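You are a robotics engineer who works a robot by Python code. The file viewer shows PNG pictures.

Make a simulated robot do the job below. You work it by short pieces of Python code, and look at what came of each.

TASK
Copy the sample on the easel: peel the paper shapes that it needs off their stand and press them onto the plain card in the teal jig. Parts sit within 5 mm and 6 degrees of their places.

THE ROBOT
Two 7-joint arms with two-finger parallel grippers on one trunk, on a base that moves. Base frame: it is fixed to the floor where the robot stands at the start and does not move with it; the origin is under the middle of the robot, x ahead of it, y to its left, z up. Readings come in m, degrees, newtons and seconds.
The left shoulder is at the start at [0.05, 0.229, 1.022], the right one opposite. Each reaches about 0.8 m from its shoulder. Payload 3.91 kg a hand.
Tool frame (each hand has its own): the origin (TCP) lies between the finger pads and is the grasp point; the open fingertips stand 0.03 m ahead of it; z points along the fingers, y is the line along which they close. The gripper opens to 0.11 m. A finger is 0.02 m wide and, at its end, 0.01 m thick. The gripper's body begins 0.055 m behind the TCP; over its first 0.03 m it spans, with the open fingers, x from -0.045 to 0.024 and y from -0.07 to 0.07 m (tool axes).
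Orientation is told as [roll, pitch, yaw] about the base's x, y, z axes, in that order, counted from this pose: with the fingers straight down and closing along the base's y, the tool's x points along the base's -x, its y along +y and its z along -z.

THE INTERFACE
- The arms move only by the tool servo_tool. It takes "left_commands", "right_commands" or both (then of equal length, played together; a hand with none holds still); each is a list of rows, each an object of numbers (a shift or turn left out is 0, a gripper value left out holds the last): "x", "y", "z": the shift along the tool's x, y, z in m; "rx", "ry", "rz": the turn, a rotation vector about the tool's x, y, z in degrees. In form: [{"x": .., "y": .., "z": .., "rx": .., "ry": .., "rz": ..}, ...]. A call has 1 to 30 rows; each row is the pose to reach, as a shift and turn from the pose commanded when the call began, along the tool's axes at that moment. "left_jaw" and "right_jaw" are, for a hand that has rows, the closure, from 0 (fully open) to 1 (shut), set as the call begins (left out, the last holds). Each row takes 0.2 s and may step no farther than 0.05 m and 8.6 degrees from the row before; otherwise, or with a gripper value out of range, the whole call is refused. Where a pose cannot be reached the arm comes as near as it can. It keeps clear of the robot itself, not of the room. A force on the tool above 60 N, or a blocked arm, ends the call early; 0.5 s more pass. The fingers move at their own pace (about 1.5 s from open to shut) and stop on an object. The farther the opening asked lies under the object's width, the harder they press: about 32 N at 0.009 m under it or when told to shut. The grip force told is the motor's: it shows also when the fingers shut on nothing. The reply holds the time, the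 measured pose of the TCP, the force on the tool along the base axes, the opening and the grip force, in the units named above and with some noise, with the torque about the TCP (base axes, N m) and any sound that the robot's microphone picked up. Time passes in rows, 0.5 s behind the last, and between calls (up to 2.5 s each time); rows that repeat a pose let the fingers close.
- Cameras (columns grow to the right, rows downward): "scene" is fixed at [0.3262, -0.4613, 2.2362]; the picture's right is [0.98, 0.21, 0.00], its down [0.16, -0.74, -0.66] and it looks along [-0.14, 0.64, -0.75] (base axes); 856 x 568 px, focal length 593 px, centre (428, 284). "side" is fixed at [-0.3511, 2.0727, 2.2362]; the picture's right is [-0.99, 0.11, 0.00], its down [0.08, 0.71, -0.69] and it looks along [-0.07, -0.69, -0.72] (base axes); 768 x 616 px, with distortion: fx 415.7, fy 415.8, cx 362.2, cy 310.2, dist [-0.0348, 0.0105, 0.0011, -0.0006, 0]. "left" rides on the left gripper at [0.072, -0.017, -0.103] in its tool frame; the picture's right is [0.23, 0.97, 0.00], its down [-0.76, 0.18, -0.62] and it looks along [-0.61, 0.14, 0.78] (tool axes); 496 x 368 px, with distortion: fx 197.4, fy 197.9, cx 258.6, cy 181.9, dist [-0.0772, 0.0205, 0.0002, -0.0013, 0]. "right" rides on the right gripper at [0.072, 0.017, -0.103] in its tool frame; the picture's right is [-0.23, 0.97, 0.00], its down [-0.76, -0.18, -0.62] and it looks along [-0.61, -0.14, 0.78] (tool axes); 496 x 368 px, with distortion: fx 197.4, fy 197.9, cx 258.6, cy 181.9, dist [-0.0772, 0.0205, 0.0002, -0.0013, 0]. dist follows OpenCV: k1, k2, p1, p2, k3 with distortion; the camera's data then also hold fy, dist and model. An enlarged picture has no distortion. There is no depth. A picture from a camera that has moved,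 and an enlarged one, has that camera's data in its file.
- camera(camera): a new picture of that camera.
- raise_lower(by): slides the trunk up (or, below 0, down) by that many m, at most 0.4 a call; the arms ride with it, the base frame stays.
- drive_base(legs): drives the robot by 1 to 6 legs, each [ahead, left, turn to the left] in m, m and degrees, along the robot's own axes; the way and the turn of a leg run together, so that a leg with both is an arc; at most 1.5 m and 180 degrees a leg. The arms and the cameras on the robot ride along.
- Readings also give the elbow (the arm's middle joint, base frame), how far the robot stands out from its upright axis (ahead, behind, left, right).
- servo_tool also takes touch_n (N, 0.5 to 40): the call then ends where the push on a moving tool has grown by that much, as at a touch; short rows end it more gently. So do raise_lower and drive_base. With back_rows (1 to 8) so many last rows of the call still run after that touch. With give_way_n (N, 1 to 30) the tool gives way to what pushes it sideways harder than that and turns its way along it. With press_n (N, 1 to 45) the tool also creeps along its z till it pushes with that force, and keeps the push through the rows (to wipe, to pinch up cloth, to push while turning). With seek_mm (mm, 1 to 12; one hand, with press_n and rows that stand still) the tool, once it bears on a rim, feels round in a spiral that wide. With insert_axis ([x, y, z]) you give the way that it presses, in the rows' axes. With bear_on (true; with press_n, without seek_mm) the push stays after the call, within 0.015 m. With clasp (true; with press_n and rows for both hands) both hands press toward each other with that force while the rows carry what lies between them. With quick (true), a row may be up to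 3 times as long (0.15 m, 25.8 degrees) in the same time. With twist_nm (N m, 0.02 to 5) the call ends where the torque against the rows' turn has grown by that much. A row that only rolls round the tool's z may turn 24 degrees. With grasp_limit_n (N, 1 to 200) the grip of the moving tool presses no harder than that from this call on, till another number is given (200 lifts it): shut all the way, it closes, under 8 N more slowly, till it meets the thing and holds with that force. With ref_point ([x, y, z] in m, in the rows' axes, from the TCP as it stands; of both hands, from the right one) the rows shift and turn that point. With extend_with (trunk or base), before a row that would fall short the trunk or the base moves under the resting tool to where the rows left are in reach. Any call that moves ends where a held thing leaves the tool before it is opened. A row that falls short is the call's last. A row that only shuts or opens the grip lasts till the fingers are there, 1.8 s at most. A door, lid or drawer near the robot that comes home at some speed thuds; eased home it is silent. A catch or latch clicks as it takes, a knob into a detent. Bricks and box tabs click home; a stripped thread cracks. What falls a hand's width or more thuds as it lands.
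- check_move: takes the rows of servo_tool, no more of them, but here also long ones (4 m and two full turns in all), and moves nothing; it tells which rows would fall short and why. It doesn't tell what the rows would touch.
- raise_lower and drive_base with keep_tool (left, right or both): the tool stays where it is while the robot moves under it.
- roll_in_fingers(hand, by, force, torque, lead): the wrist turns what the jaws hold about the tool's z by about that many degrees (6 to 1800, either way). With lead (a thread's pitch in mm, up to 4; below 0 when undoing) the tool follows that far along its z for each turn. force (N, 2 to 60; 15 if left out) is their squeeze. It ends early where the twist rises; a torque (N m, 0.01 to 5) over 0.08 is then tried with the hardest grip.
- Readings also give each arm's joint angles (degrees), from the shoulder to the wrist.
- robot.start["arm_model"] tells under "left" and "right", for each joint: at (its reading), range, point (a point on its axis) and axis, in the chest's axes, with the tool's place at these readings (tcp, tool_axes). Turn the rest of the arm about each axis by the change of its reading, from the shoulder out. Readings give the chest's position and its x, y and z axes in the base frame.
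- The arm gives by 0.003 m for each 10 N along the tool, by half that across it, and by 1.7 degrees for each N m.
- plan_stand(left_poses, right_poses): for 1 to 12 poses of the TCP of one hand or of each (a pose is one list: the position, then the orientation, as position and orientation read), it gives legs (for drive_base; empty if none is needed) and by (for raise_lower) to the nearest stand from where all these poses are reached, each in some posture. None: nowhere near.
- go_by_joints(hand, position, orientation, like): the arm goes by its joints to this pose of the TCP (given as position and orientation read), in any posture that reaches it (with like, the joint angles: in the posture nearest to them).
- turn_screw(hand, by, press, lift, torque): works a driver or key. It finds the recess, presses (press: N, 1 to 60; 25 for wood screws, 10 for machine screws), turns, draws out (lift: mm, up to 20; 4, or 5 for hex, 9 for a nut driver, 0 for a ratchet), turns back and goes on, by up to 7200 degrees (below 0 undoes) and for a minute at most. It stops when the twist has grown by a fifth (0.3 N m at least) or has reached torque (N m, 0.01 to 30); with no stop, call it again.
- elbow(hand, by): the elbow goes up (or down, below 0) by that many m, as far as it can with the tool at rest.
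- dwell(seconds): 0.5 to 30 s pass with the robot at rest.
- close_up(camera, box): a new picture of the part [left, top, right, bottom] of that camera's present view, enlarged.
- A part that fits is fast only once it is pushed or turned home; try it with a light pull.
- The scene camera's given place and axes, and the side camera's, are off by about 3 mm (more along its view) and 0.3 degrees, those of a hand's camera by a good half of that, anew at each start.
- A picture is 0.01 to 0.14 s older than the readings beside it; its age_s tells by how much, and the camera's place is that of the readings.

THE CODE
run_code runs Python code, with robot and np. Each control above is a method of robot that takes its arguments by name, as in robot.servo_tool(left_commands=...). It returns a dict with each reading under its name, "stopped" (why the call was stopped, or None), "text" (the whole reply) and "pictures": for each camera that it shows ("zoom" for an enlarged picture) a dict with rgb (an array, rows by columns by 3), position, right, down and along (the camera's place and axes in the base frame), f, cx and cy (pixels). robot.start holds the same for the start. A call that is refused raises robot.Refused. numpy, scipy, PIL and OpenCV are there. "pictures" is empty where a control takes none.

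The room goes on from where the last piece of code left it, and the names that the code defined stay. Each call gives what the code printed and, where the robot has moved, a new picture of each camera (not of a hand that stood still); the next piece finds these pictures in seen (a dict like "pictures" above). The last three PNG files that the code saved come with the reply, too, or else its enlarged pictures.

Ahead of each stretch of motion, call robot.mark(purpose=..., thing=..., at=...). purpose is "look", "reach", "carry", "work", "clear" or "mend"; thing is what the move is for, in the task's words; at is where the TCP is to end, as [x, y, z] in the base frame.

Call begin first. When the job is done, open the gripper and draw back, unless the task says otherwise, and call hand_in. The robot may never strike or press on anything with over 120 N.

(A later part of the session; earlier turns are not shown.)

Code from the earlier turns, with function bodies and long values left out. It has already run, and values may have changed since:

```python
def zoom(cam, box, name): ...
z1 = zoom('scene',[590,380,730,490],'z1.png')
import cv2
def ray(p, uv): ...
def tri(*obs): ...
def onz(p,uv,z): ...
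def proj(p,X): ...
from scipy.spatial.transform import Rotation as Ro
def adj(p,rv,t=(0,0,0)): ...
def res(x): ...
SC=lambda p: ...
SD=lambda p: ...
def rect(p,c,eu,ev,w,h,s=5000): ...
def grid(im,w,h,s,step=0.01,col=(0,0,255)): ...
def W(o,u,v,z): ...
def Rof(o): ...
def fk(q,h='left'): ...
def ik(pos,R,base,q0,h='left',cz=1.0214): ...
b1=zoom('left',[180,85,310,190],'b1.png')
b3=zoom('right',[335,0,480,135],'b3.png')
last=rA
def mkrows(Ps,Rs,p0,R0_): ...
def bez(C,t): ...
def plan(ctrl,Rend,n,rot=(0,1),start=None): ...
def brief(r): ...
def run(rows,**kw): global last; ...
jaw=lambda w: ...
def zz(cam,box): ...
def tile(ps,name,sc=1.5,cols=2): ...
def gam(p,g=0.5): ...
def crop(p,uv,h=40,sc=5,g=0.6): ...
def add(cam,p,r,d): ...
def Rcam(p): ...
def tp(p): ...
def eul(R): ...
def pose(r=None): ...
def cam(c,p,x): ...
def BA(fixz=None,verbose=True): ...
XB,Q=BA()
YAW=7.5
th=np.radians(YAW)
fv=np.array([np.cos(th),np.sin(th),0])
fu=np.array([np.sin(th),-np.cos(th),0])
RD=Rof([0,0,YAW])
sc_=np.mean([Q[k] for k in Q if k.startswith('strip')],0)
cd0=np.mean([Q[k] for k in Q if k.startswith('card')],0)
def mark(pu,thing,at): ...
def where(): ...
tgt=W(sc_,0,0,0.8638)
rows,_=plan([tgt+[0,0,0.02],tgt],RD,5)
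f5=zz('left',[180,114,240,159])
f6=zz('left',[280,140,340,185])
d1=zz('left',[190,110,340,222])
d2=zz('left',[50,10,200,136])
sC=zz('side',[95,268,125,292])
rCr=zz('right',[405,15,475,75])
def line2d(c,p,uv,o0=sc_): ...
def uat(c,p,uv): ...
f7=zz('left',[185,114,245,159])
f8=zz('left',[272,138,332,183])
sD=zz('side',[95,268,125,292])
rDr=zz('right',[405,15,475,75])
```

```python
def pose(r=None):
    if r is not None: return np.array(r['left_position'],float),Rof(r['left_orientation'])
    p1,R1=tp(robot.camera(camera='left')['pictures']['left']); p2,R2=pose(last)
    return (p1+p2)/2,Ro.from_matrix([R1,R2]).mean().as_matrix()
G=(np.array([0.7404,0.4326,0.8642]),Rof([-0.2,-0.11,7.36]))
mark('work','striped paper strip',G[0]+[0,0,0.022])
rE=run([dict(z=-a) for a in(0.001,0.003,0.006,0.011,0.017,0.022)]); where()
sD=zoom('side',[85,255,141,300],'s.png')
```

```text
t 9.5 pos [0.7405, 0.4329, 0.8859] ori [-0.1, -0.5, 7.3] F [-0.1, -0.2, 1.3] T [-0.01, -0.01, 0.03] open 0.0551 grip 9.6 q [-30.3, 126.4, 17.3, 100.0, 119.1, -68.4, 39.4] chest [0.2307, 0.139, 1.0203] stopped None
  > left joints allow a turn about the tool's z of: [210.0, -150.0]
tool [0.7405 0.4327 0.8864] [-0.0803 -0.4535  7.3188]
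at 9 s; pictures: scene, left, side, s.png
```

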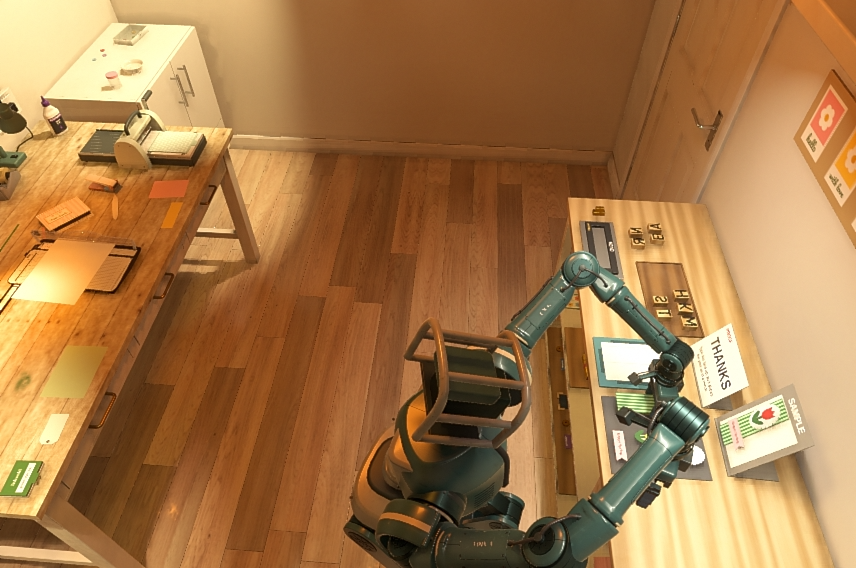

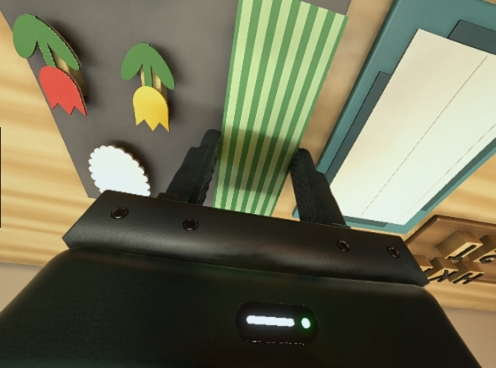

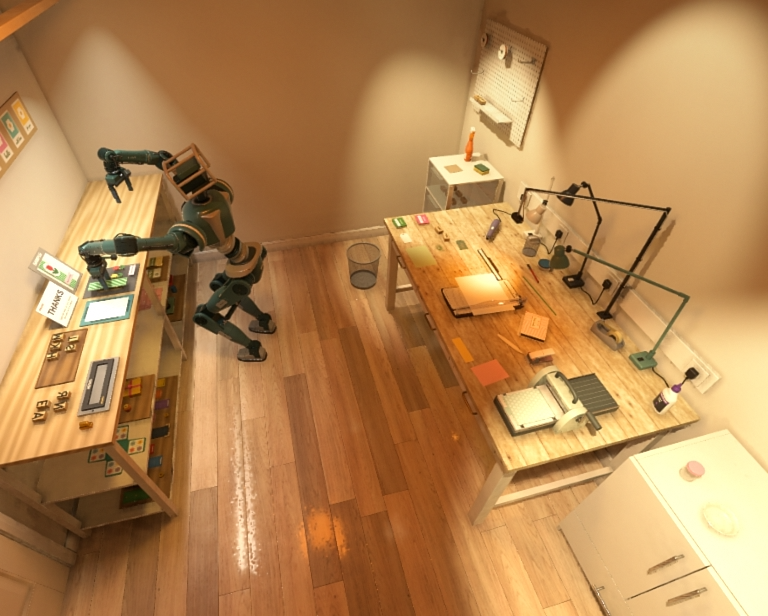

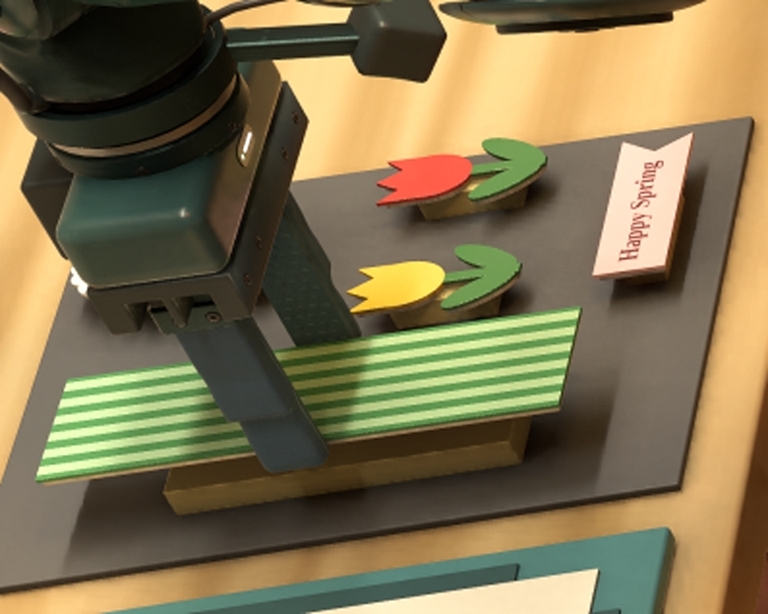

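```python
place=W(cd0,-.0235,0,cd0[2]+.004); tgt=G[0]+(place-sc_); print(tgt)
hov=tgt+[0,0,0.007]
mark('carry','striped paper strip',tgt)
s0=(G[0]+[0,0,0.022],G[1])
rows,Ps=plan([s0[0]+[0,0.03,0.012],hov+[0,0,0.035],hov],G[1],8,start=s0)
rF=run(rows); where()
e1=zz('left',[215,0,385,100]); e2=zz('left',[90,0,260,126]); e3=zz('left',[120,120,340,240])
sF=zoom('side',[74,285,140,335],'s.png'); cF=zoom('scene',[585,325,690,400],'c.png')
tile([e1,e2,e3],'t.png',1,3)
```

```text
[0.7072 0.6034 0.8582]
t 11.5 pos [0.7076, 0.6043, 0.8654] ori [0.1, -0.7, 7.3] F [-0.3, -0.7, 0.3] T [-0.01, 0.01, 0.01] open 0.0551 grip 9.1 q [-0.9, 107.5, -10.8, 91.4, 107.3, -77.8, 17.7] chest [0.23, 0.1381, 1.0209] stopped None
  > left joints allow a turn about the tool's z of: [190.0, -180.0]
tool [0.7075 0.6042 0.8654] [ 0.0496 -0.6191  7.2645]
at 12 s; pictures: scene, left, side, s.png, c.png, t.png
```

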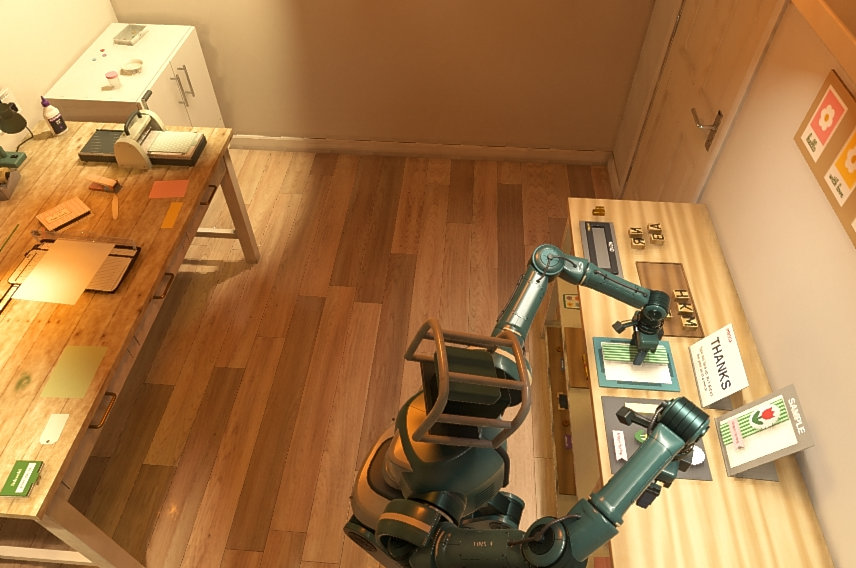

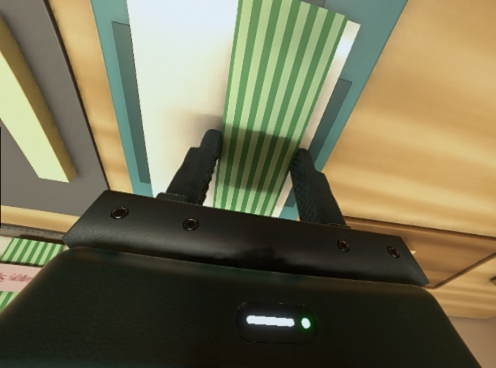

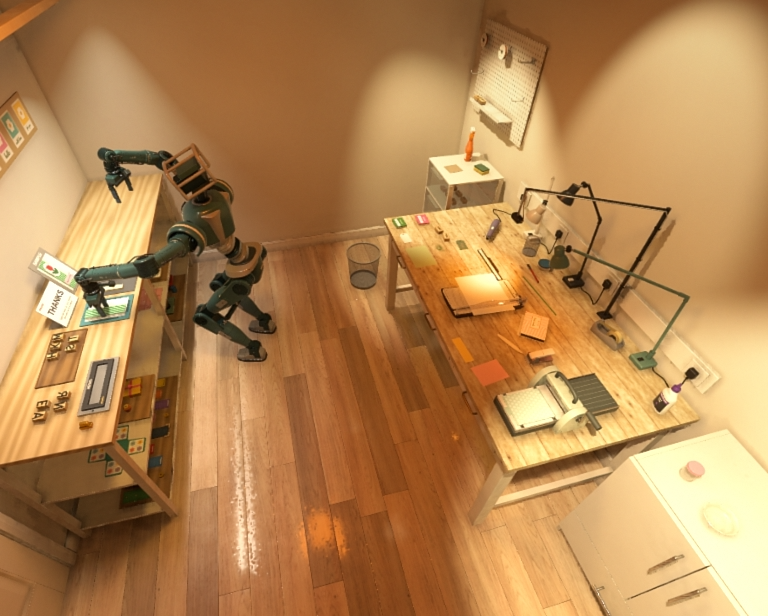

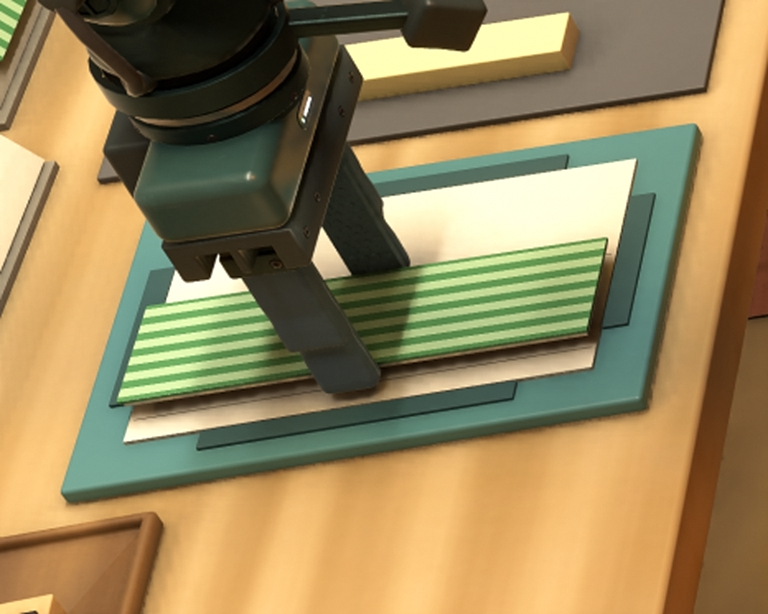

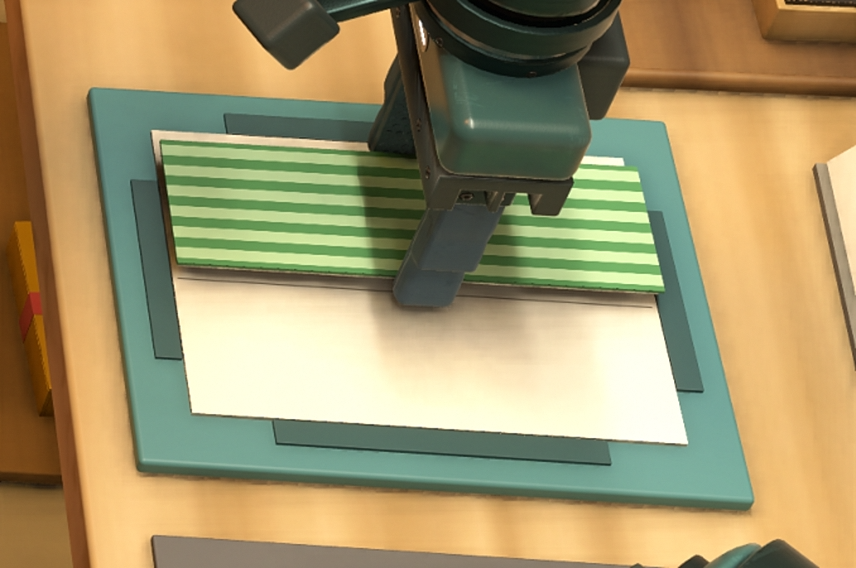

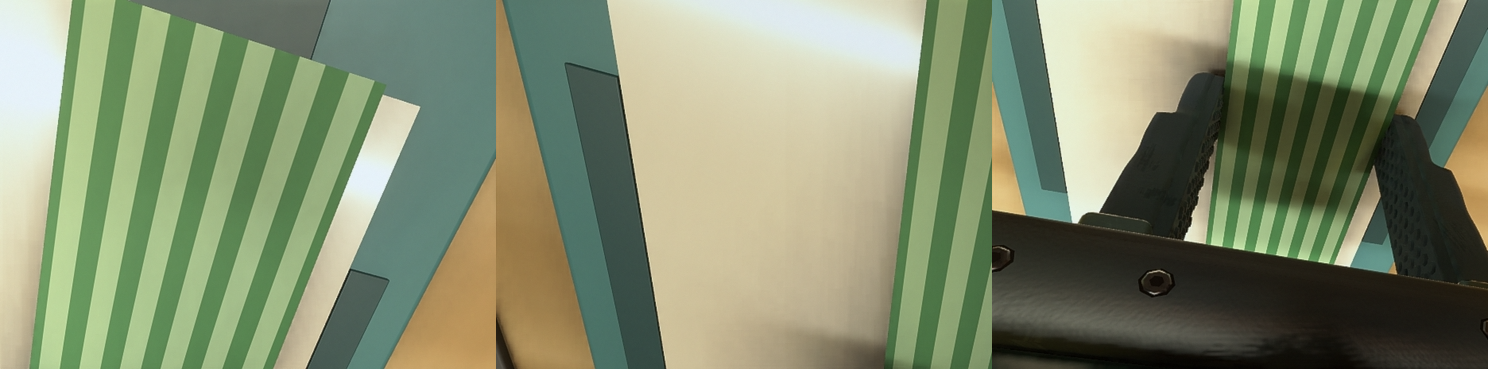

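```python
def incard(X): d=X-cd0; return np.array([d@fu,d@fv,d[2]])*1000
def T2(pc,a,ps,b): return tri((cam('scene',pc,XB),a),(cam('side',ps,XB),b))[0]
for k,a,b in [('card nl',(150,130),(592,368)),('card nr',(191,412),(636,159)),('card fl',(623,158),(123,442)),('strip nl',(160,141),(588,332)),('strip nr',(177,263),(607,238)),('strip fl',(637,167),(117,403)),('strip fr',(665,291),(145,306))]:
    print(k,incard(T2(cF,a,sF,b)).round(1))
print('hand card nl',incard(onz(cam('left',e1,XB),(420,106),cd0[2])),'strip nl',incard(onz(cam('left',e1,XB),(386,84),cd0[2]+.0105)))
```

```text
card nl [-63.6 -89.6  -0.1]
card nr [ 63.6 -89.3   0.2]
card fl [-63.7  89.2   0.2]
strip nl [-51.6 -89.5   9.2]
strip nr [  4.5 -89.5   9.6]
strip fl [-51.8  89.1  11. ]
strip fr [ 4.5 89.3 11.3]
hand card nl [-64.6563 -87.9988   0.    ] strip nl [-52.9059 -88.1843  10.5   ]
at 12 s; pictures: none, as the robot has not moved
```

```python
mark('carry','striped paper strip',tgt)
rows=[dict(z=0.002,ry=0.25),dict(z=0.004,ry=0.45)]+[dict(z=z,ry=0.45) for z in (0.0055,0.0065,0.0075,0.0085,0.0095)]
rG=run(rows,touch_n=5); where()
sF=zoom('side',[85,290,125,325],'s.png'); cF=zoom('scene',[585,325,690,400],'c.png')
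f7=zz('left',[185,114,245,159]); f8=zz('left',[272,138,332,183]); tile([gam(f7),gam(f8)],'t.png',1.5,2)
```

```text
t 13.6 pos [0.7078, 0.6047, 0.8595] ori [0.0, -0.2, 7.3] F [0.8, 0.6, 0.7] T [-0.01, -0.03, -0.03] open 0.0551 grip 10.0 q [-2.5, 106.9, -9.8, 90.9, 107.0, -77.8, 17.6] chest [0.23, 0.138, 1.0208] stopped stopped in row 7 (left hand): the force on the tool changed by as much as was asked; the commanded pose now lies on the row's line, as far along as the tool got
  > left joints allow a turn about the tool's z of: [190.0, -180.0]
  > stopped in row 7 (left hand): the force on the tool changed by as much as was asked; the commanded pose now lies on the row's line, as far along as the tool got
tool [0.7074 0.6044 0.8597] [-0.0237 -0.0856  7.3202]
at 14 s; pictures: scene, left, side, s.png, c.png, t.png
```

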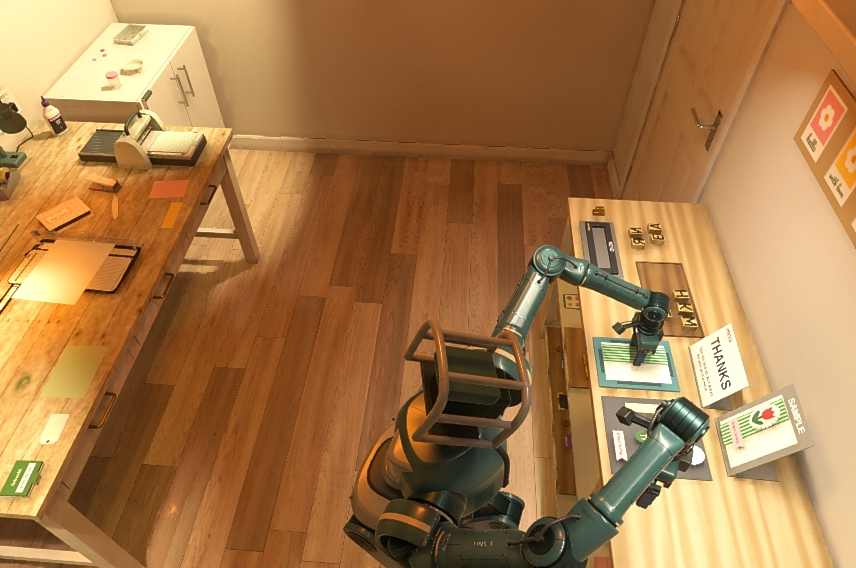

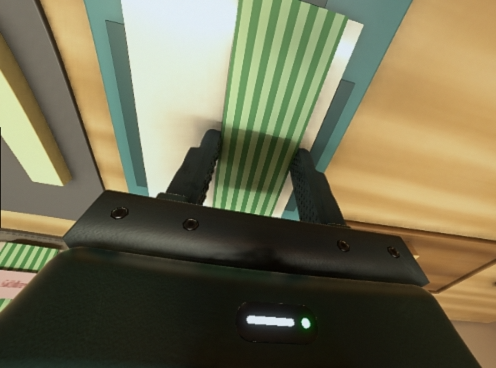

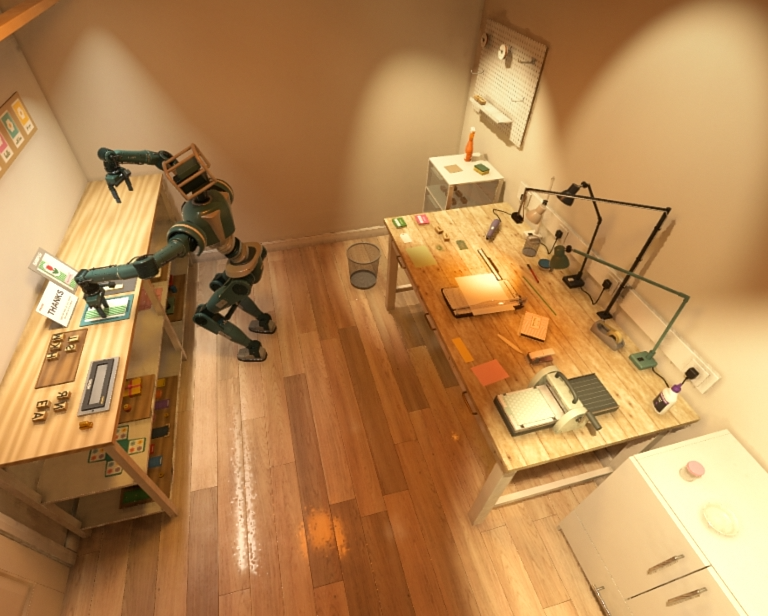

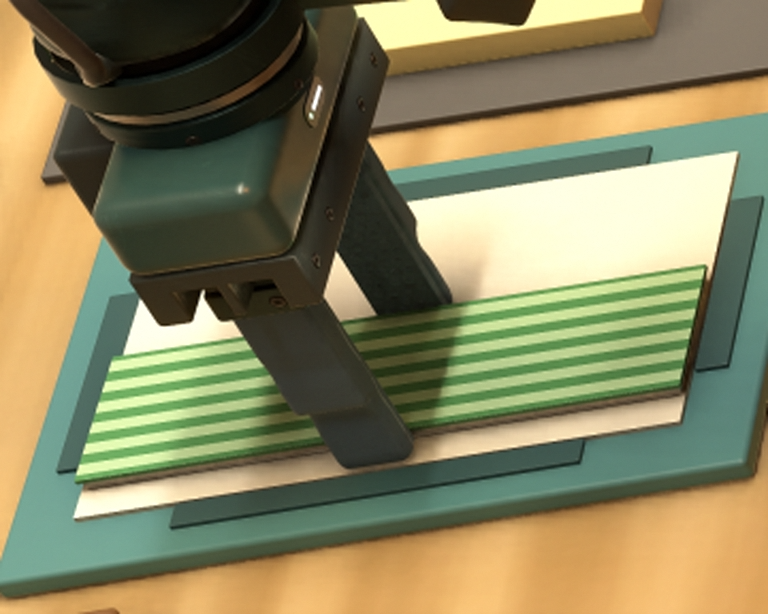

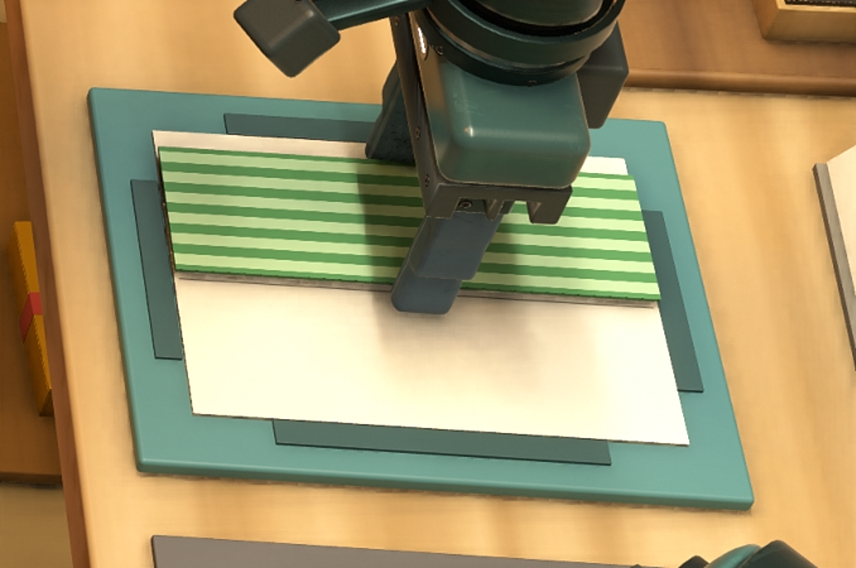

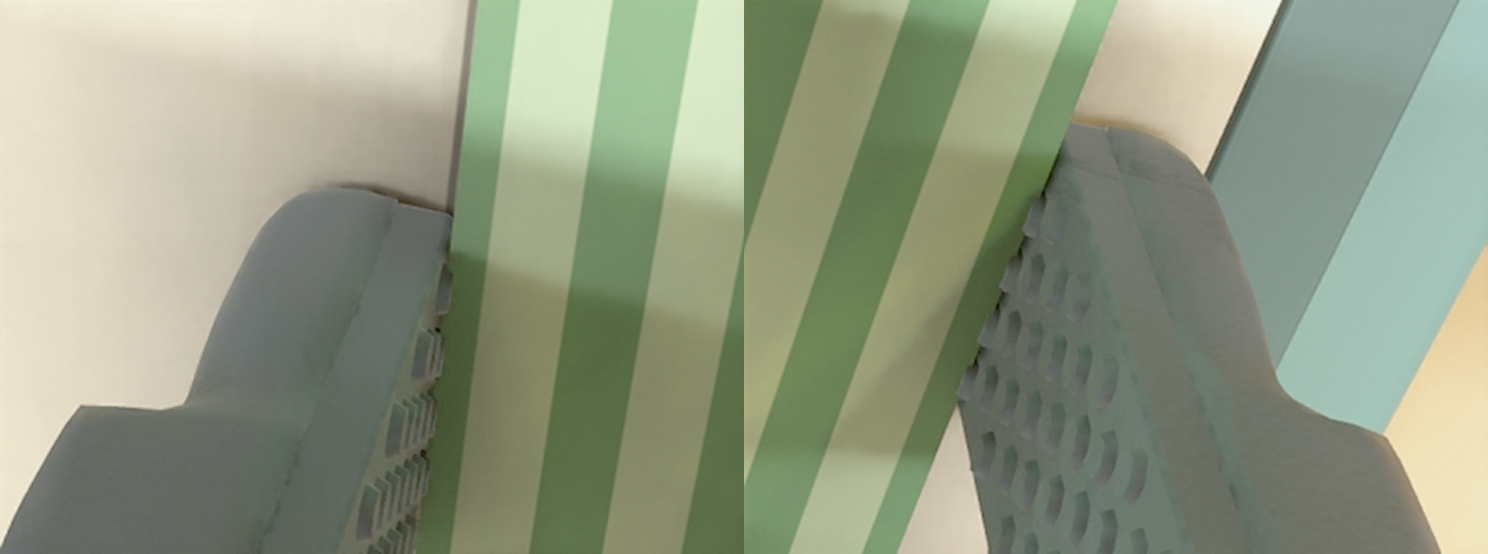

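```python
p0,_=pose()
mark('clear','striped paper strip',p0+[0,0,0.009])
run([dict(z=0.),dict(z=-0.004),dict(z=-0.009)],left_jaw=jaw(0.062))
mark('work','striped paper strip',p0+[0,0,0.0035])
run([dict(z=0.0005),dict(z=0.0015),dict(z=0.003)],left_jaw=jaw(0.02))
rH=run([dict(z=0.)]*8,press_n=15); where()
sF=zoom('side',[85,290,125,325],'s.png'); cF=zoom('scene',[585,325,690,400],'c.png')
```

```text
t 14.8 pos [0.7082, 0.6033, 0.869] ori [0.0, -0.2, 7.3] F [-0.7, -0.4, 0.1] T [0.0, -0.01, -0.03] open 0.0625 grip 0.1 q [-1.6, 107.5, -9.6, 90.9, 107.5, -78.7, 17.6] chest [0.23, 0.138, 1.0209] stopped None
  > left joints allow a turn about the tool's z of: [190.0, -180.0]
t 18.2 pos [0.7078, 0.6033, 0.8659] ori [0.0, -0.2, 7.3] F [0.5, 0.4, -0.2] T [0.0, 0.0, 0.0] open 0.0201 grip 0.1 q [-2.0, 107.2, -9.6, 91.0, 107.3, -78.4, 17.7] chest [0.23, 0.138, 1.0209] stopped None
  > left joints allow a turn about the tool's z of: [190.0, -180.0]
t 20.0 pos [0.7074, 0.6029, 0.8634] ori [0.0, -0.3, 7.3] F [-2.5, -1.1, 13.6] T [-0.05, 0.2, 0.01] open 0.0201 grip 0.0 q [-2.5, 106.8, -9.2, 90.7, 106.9, -78.3, 17.6] chest [0.2299, 0.137, 1.022] stopped None
  > left joints allow a turn about the tool's z of: [190.0, -180.0]
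tool [0.7075 0.6028 0.8637] [-0.0009 -0.2395  7.3346]
at 20 s; pictures: scene, left, side, s.png, c.png
```

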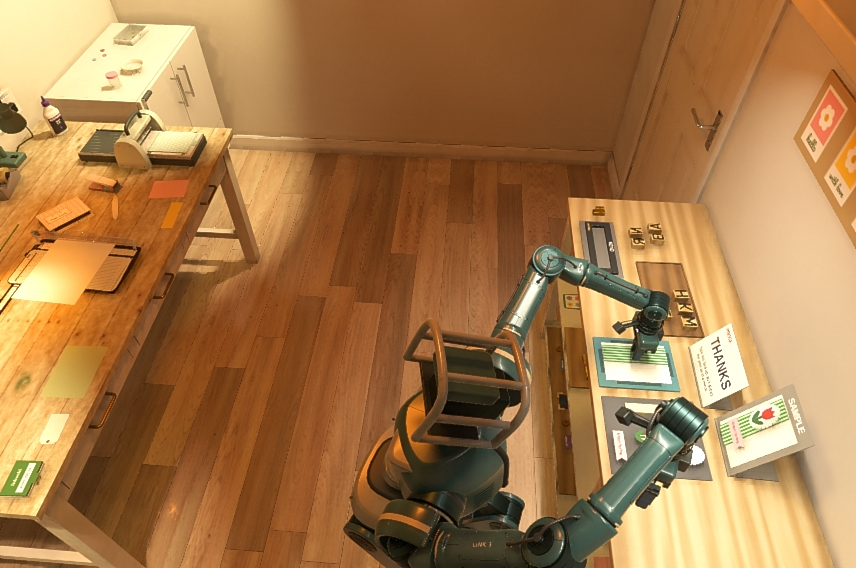

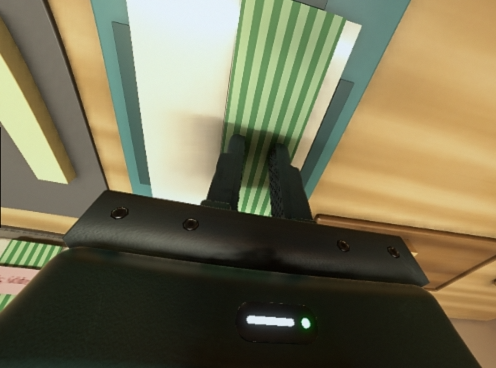

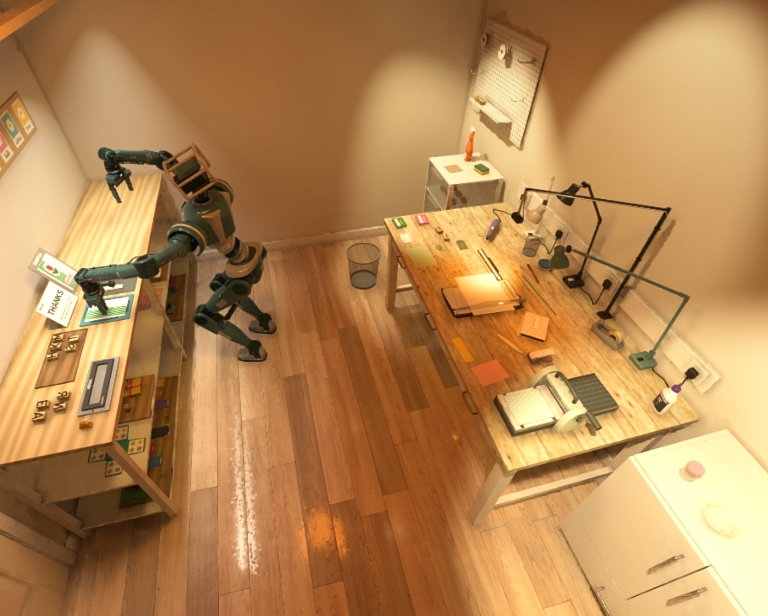

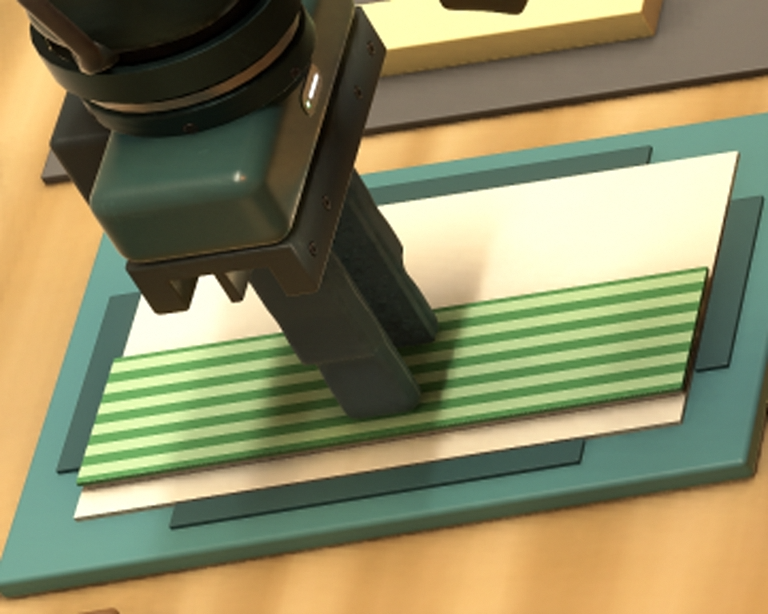

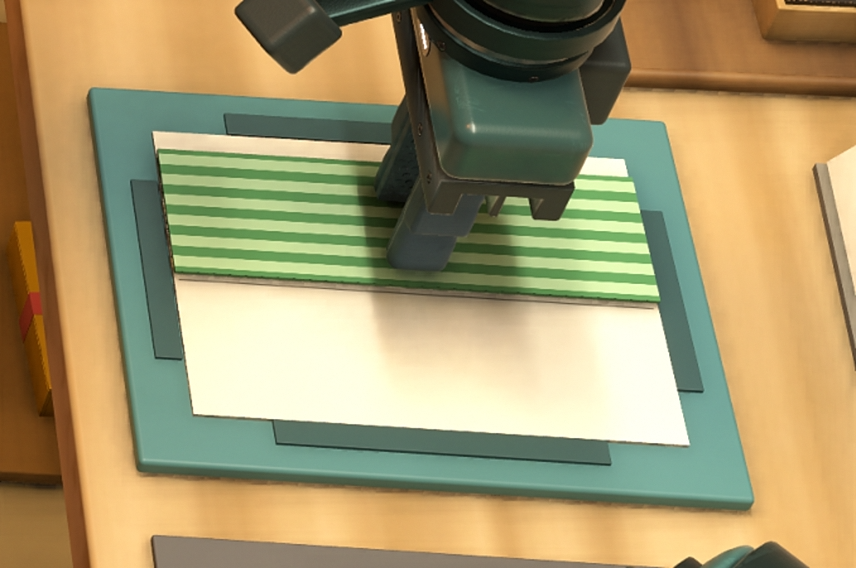

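```python
ZT=0.8371
oc=np.array([0.8305,0.318,ZT]); tc=Q['red tip m']-fv*0.031; tc[2]=ZT
bc=np.mean([Q[k] for k in Q if k.startswith('ban')],0); bc[2]=ZT
V=[('scene',z1),('left',b1),('right',b3)]
ims=[grid(rect(cam(c,p,XB),o,fu,fv,0.09,0.09,5000),0.09,0.09,5000) for o in (oc,tc,bc) for c,p in V]
tile(ims,'t.png',1,3)
for c,p in V:
    im=rect(cam(c,p,XB),oc,fu,fv,0.09,0.09,5000); m=(im.min(2)>215).astype(np.uint8)
    n,lab,stt,cen=cv2.connectedComponentsWithStats(m);k=1+np.argmax(stt[1:,4]);M=cv2.moments((lab==k).astype(np.uint8))
    print(c,(cen[k]-224.5)/5*[1,-1],stt[k,2:4]/5,np.degrees(0.5*np.arctan2(2*M['mu11'],M['mu02']-M['mu20'])))
print(oc,tc,bc)
```

```text
scene [-0.0367  0.0917] [58.2 82.4] -0.04487957952548084
left [ 0.3474 -0.1219] [58.4 82. ] 0.20026963713286627
right [0.3826 0.1394] [58.  82.2] 0.12228356554224598
[0.8305 0.318  0.8371] [0.7399 0.2786 0.8371] [0.6634 0.3057 0.8371]
at 20 s; pictures: t.png
```

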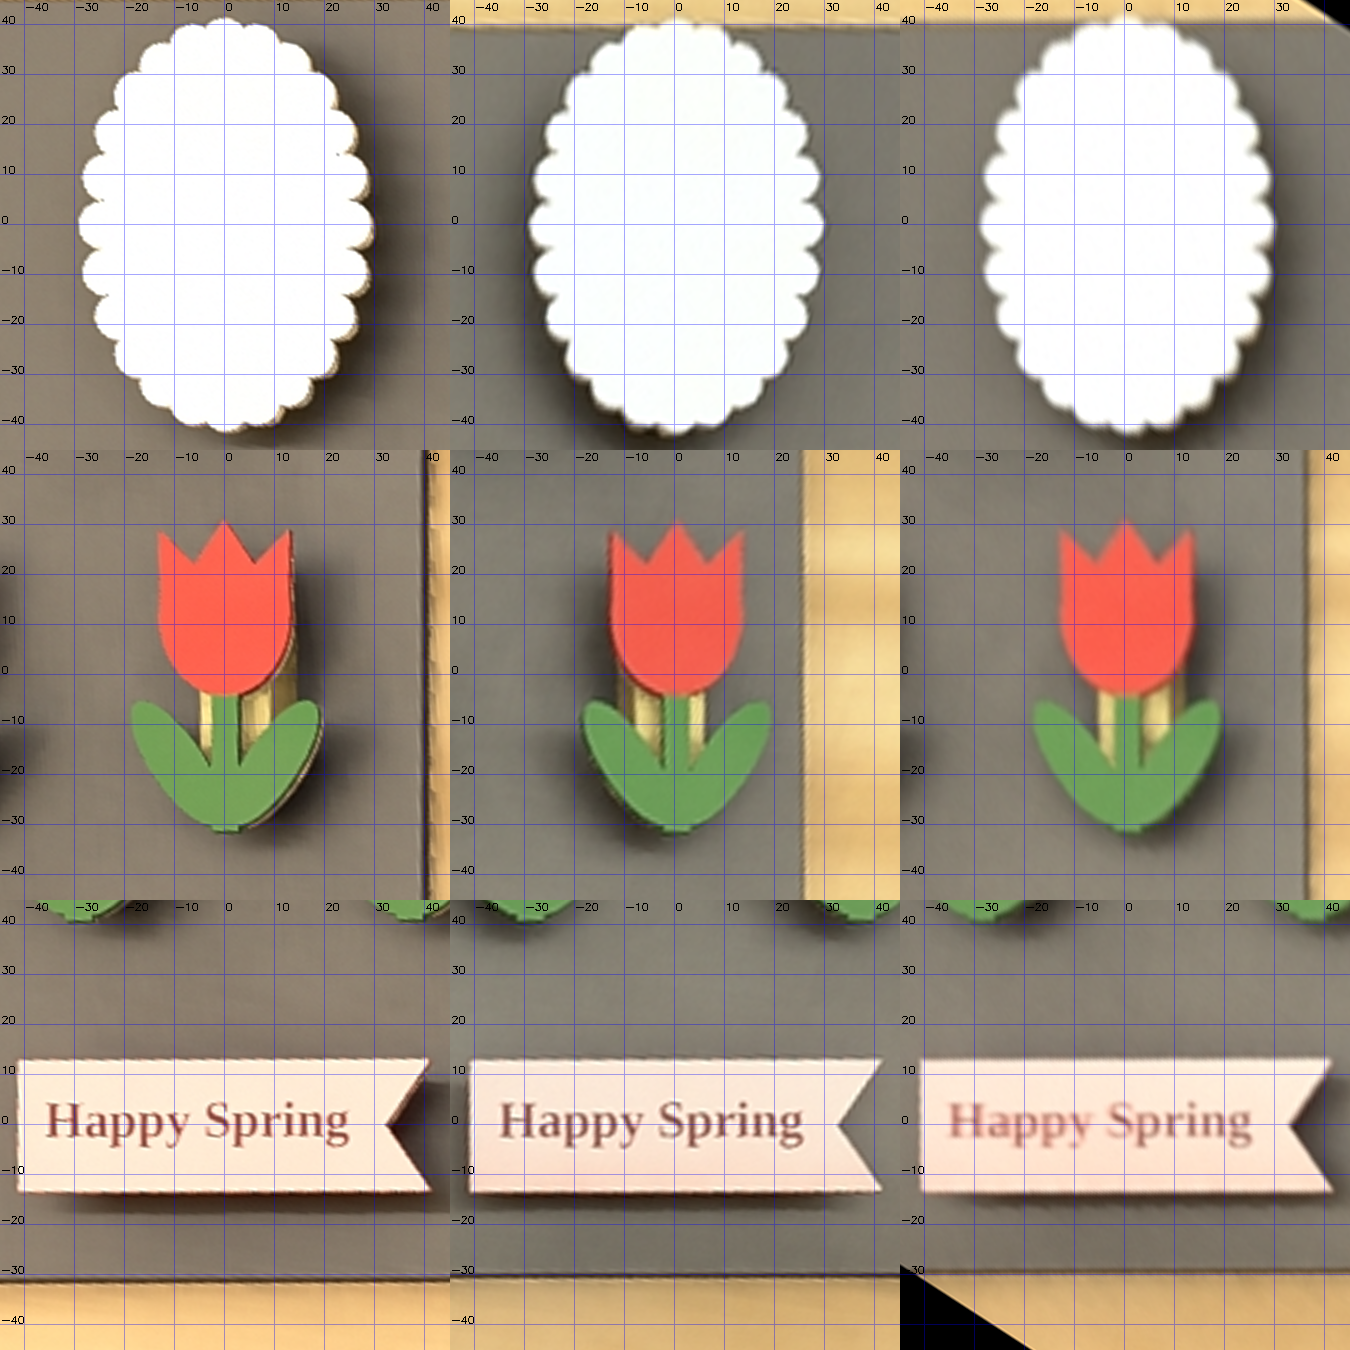

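```python
p0,_=pose()
mark('clear','striped paper strip',p0+[0,0,0.012])
run([dict(z=-0.005),dict(z=-0.014)])
og=W(oc,0.0002,0,0.8650); hov=og+[0,0,0.014]
mark('reach','white paper oval',og)
s0=pose()
rows,Ps=plan([s0[0]+[0,-0.01,0.05],hov+[0,0,0.06],hov],RD,10,start=s0); print(Ps)
print(robot.check_move(left_commands=rows)['text'])
rI=run(rows,left_jaw=jaw(0.072)); where()
g1=zz('left',[180,70,350,200]); 
tile([g1,grid(rect(cam('left',g1,XB),oc,fu,fv,0.09,0.09,5000),0.09,0.09,5000)],'t.png',1.4,2)
cF=zoom('scene',[585,325,690,400],'c.png')
```

```text
t 20.8 pos [0.708, 0.6034, 0.8702] ori [0.0, -0.1, 7.3] F [0.6, 0.0, -0.3] T [-0.01, 0.04, 0.01] open 0.0201 grip 0.1 q [-1.5, 107.2, -9.4, 90.8, 107.3, -79.2, 17.6] chest [0.2305, 0.138, 1.0224] stopped None
  > left joints allow a turn about the tool's z of: [190.0, -180.0]
[[0.7092 0.5962 0.8807]
 [0.7175 0.5754 0.8933]
 [0.7311 0.5432 0.9036]
 [0.7484 0.5032 0.9112]
 [0.7677 0.4591 0.9155]
 [0.7873 0.4149 0.916 ]
 [0.8052 0.3746 0.9125]
 [0.8196 0.3422 0.9043]
 [0.8286 0.3222 0.8911]
 [0.8305 0.3178 0.879 ]]
every row is in reach
t 23.1 pos [0.8303, 0.3175, 0.8789] ori [-0.1, 0.0, 7.7] F [-0.4, 0.4, 0.1] T [-0.01, 0.01, 0.01] open 0.072 grip 0.1 q [-57.2, 144.1, 41.2, 75.4, 124.0, -72.6, 42.7] chest [0.2293, 0.1384, 1.0201] stopped None
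  > left joints allow a turn about the tool's z of: [220.0, -130.0]
tool [0.8305 0.3171 0.8786] [-0.1491  0.0823  7.7069]
at 23 s; pictures: scene, left, side, t.png, c.png
```

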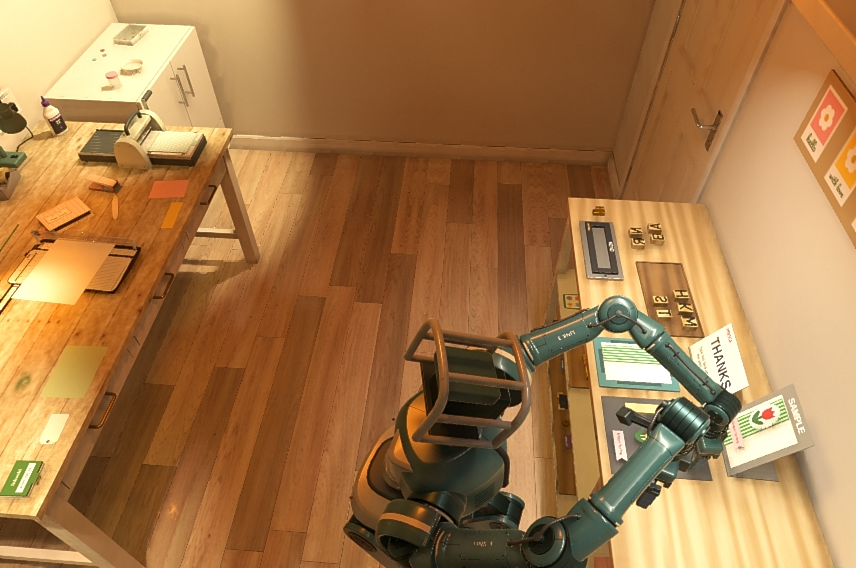

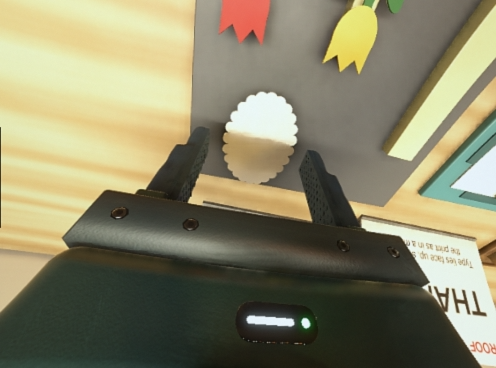

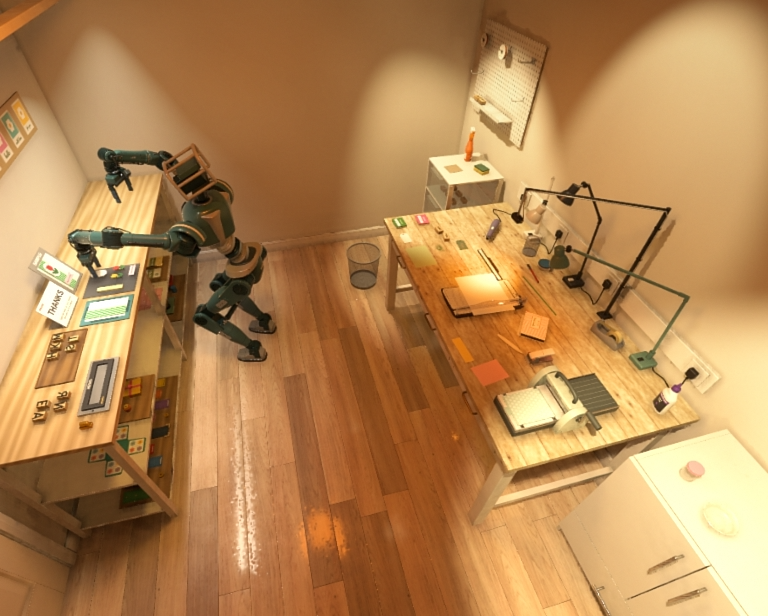

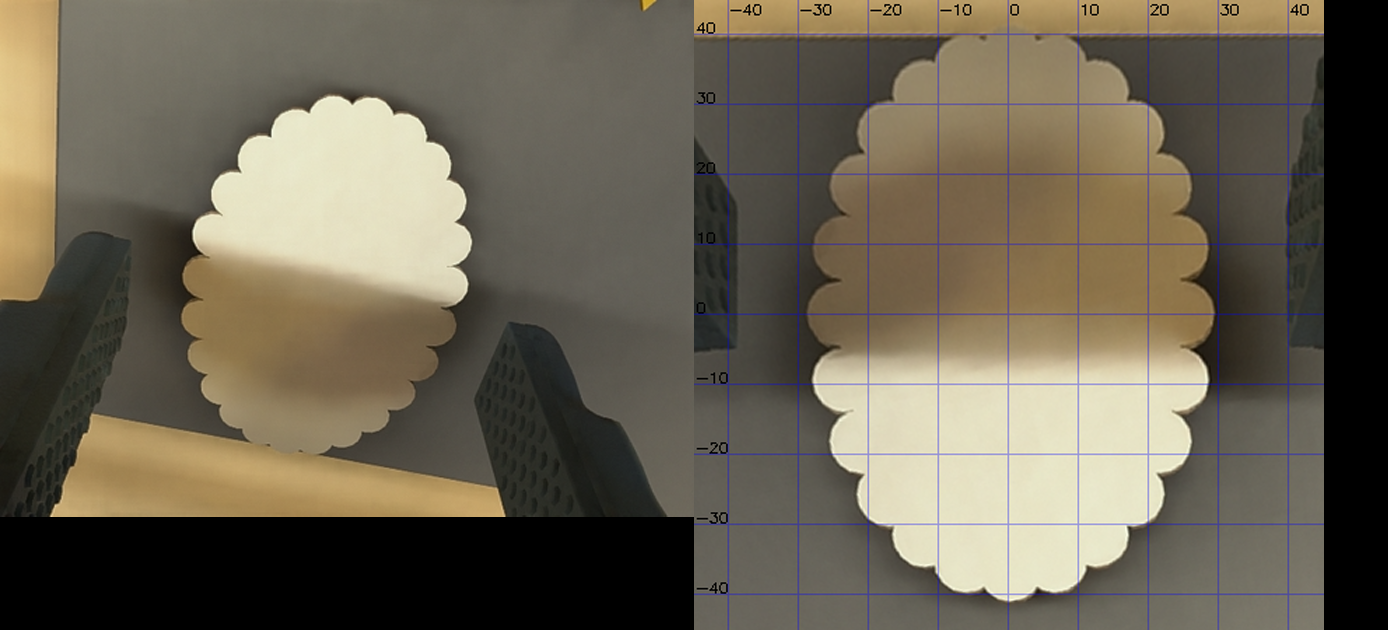

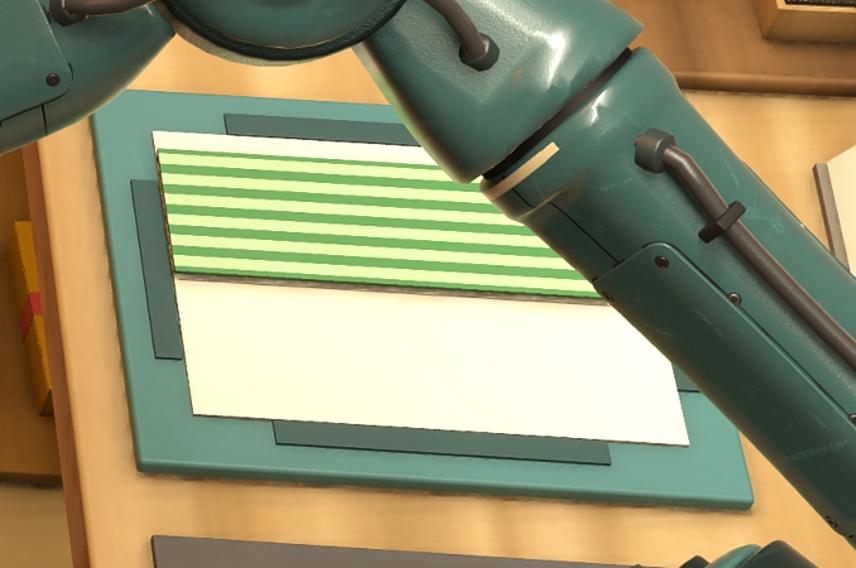

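```python
mark('reach','white paper oval',og)
rows,_=plan([og],RD,3); run(rows)
pa,Ra=pose()
run([dict(x=0.)],left_jaw=1.0,grasp_limit_n=12); pb,Rb=where()
G=((pa+pb)/2,Rb); g2=zz('left',[180,70,350,200])
assert 0.052<last['left_opening']<0.06
mark('work','white paper oval',G[0]+[0,0,0.022])
run([dict(z=-a) for a in(0.001,0.003,0.006,0.011,0.017,0.022)]); where()
g3=zz('left',[180,70,350,200]); tile([g2,g3],'t.png',1.5,2); sD=zoom('side',[76,252,126,292],'s.png')
```

```text
t 24.2 pos [0.8308, 0.319, 0.8655] ori [0.1, 0.2, 7.4] F [-0.2, -0.2, -0.7] T [-0.02, 0.01, -0.01] open 0.072 grip 0.0 q [-58.5, 144.1, 40.8, 75.6, 123.3, -71.1, 42.5] chest [0.2293, 0.1385, 1.0202] stopped None
  > left joints allow a turn about the tool's z of: [210.0, -130.0]
t 26.3 pos [0.8307, 0.3193, 0.8655] ori [0.0, 0.2, 7.4] F [-0.4, -0.2, 0.2] T [0.01, -0.02, -0.01] open 0.0575 grip 9.9 q [-58.5, 144.0, 40.8, 75.6, 123.3, -71.1, 42.6] chest [0.2293, 0.1385, 1.0202] stopped None
  > left joints allow a turn about the tool's z of: [210.0, -130.0]
tool [0.8307 0.3194 0.8658] [0.0057 0.1873 7.3951]
t 27.9 pos [0.8313, 0.3189, 0.8867] ori [0.1, 0.2, 7.4] F [0.1, -1.1, 0.2] T [0.0, 0.04, 0.01] open 0.0575 grip 9.7 q [-56.5, 144.1, 41.3, 75.0, 124.1, -73.7, 42.2] chest [0.2293, 0.1384, 1.0201] stopped None
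  > left joints allow a turn about the tool's z of: [220.0, -130.0]
tool [0.8305 0.3188 0.8869] [0.1086 0.2201 7.4553]
at 28 s; pictures: scene, left, side, t.png, s.png
```

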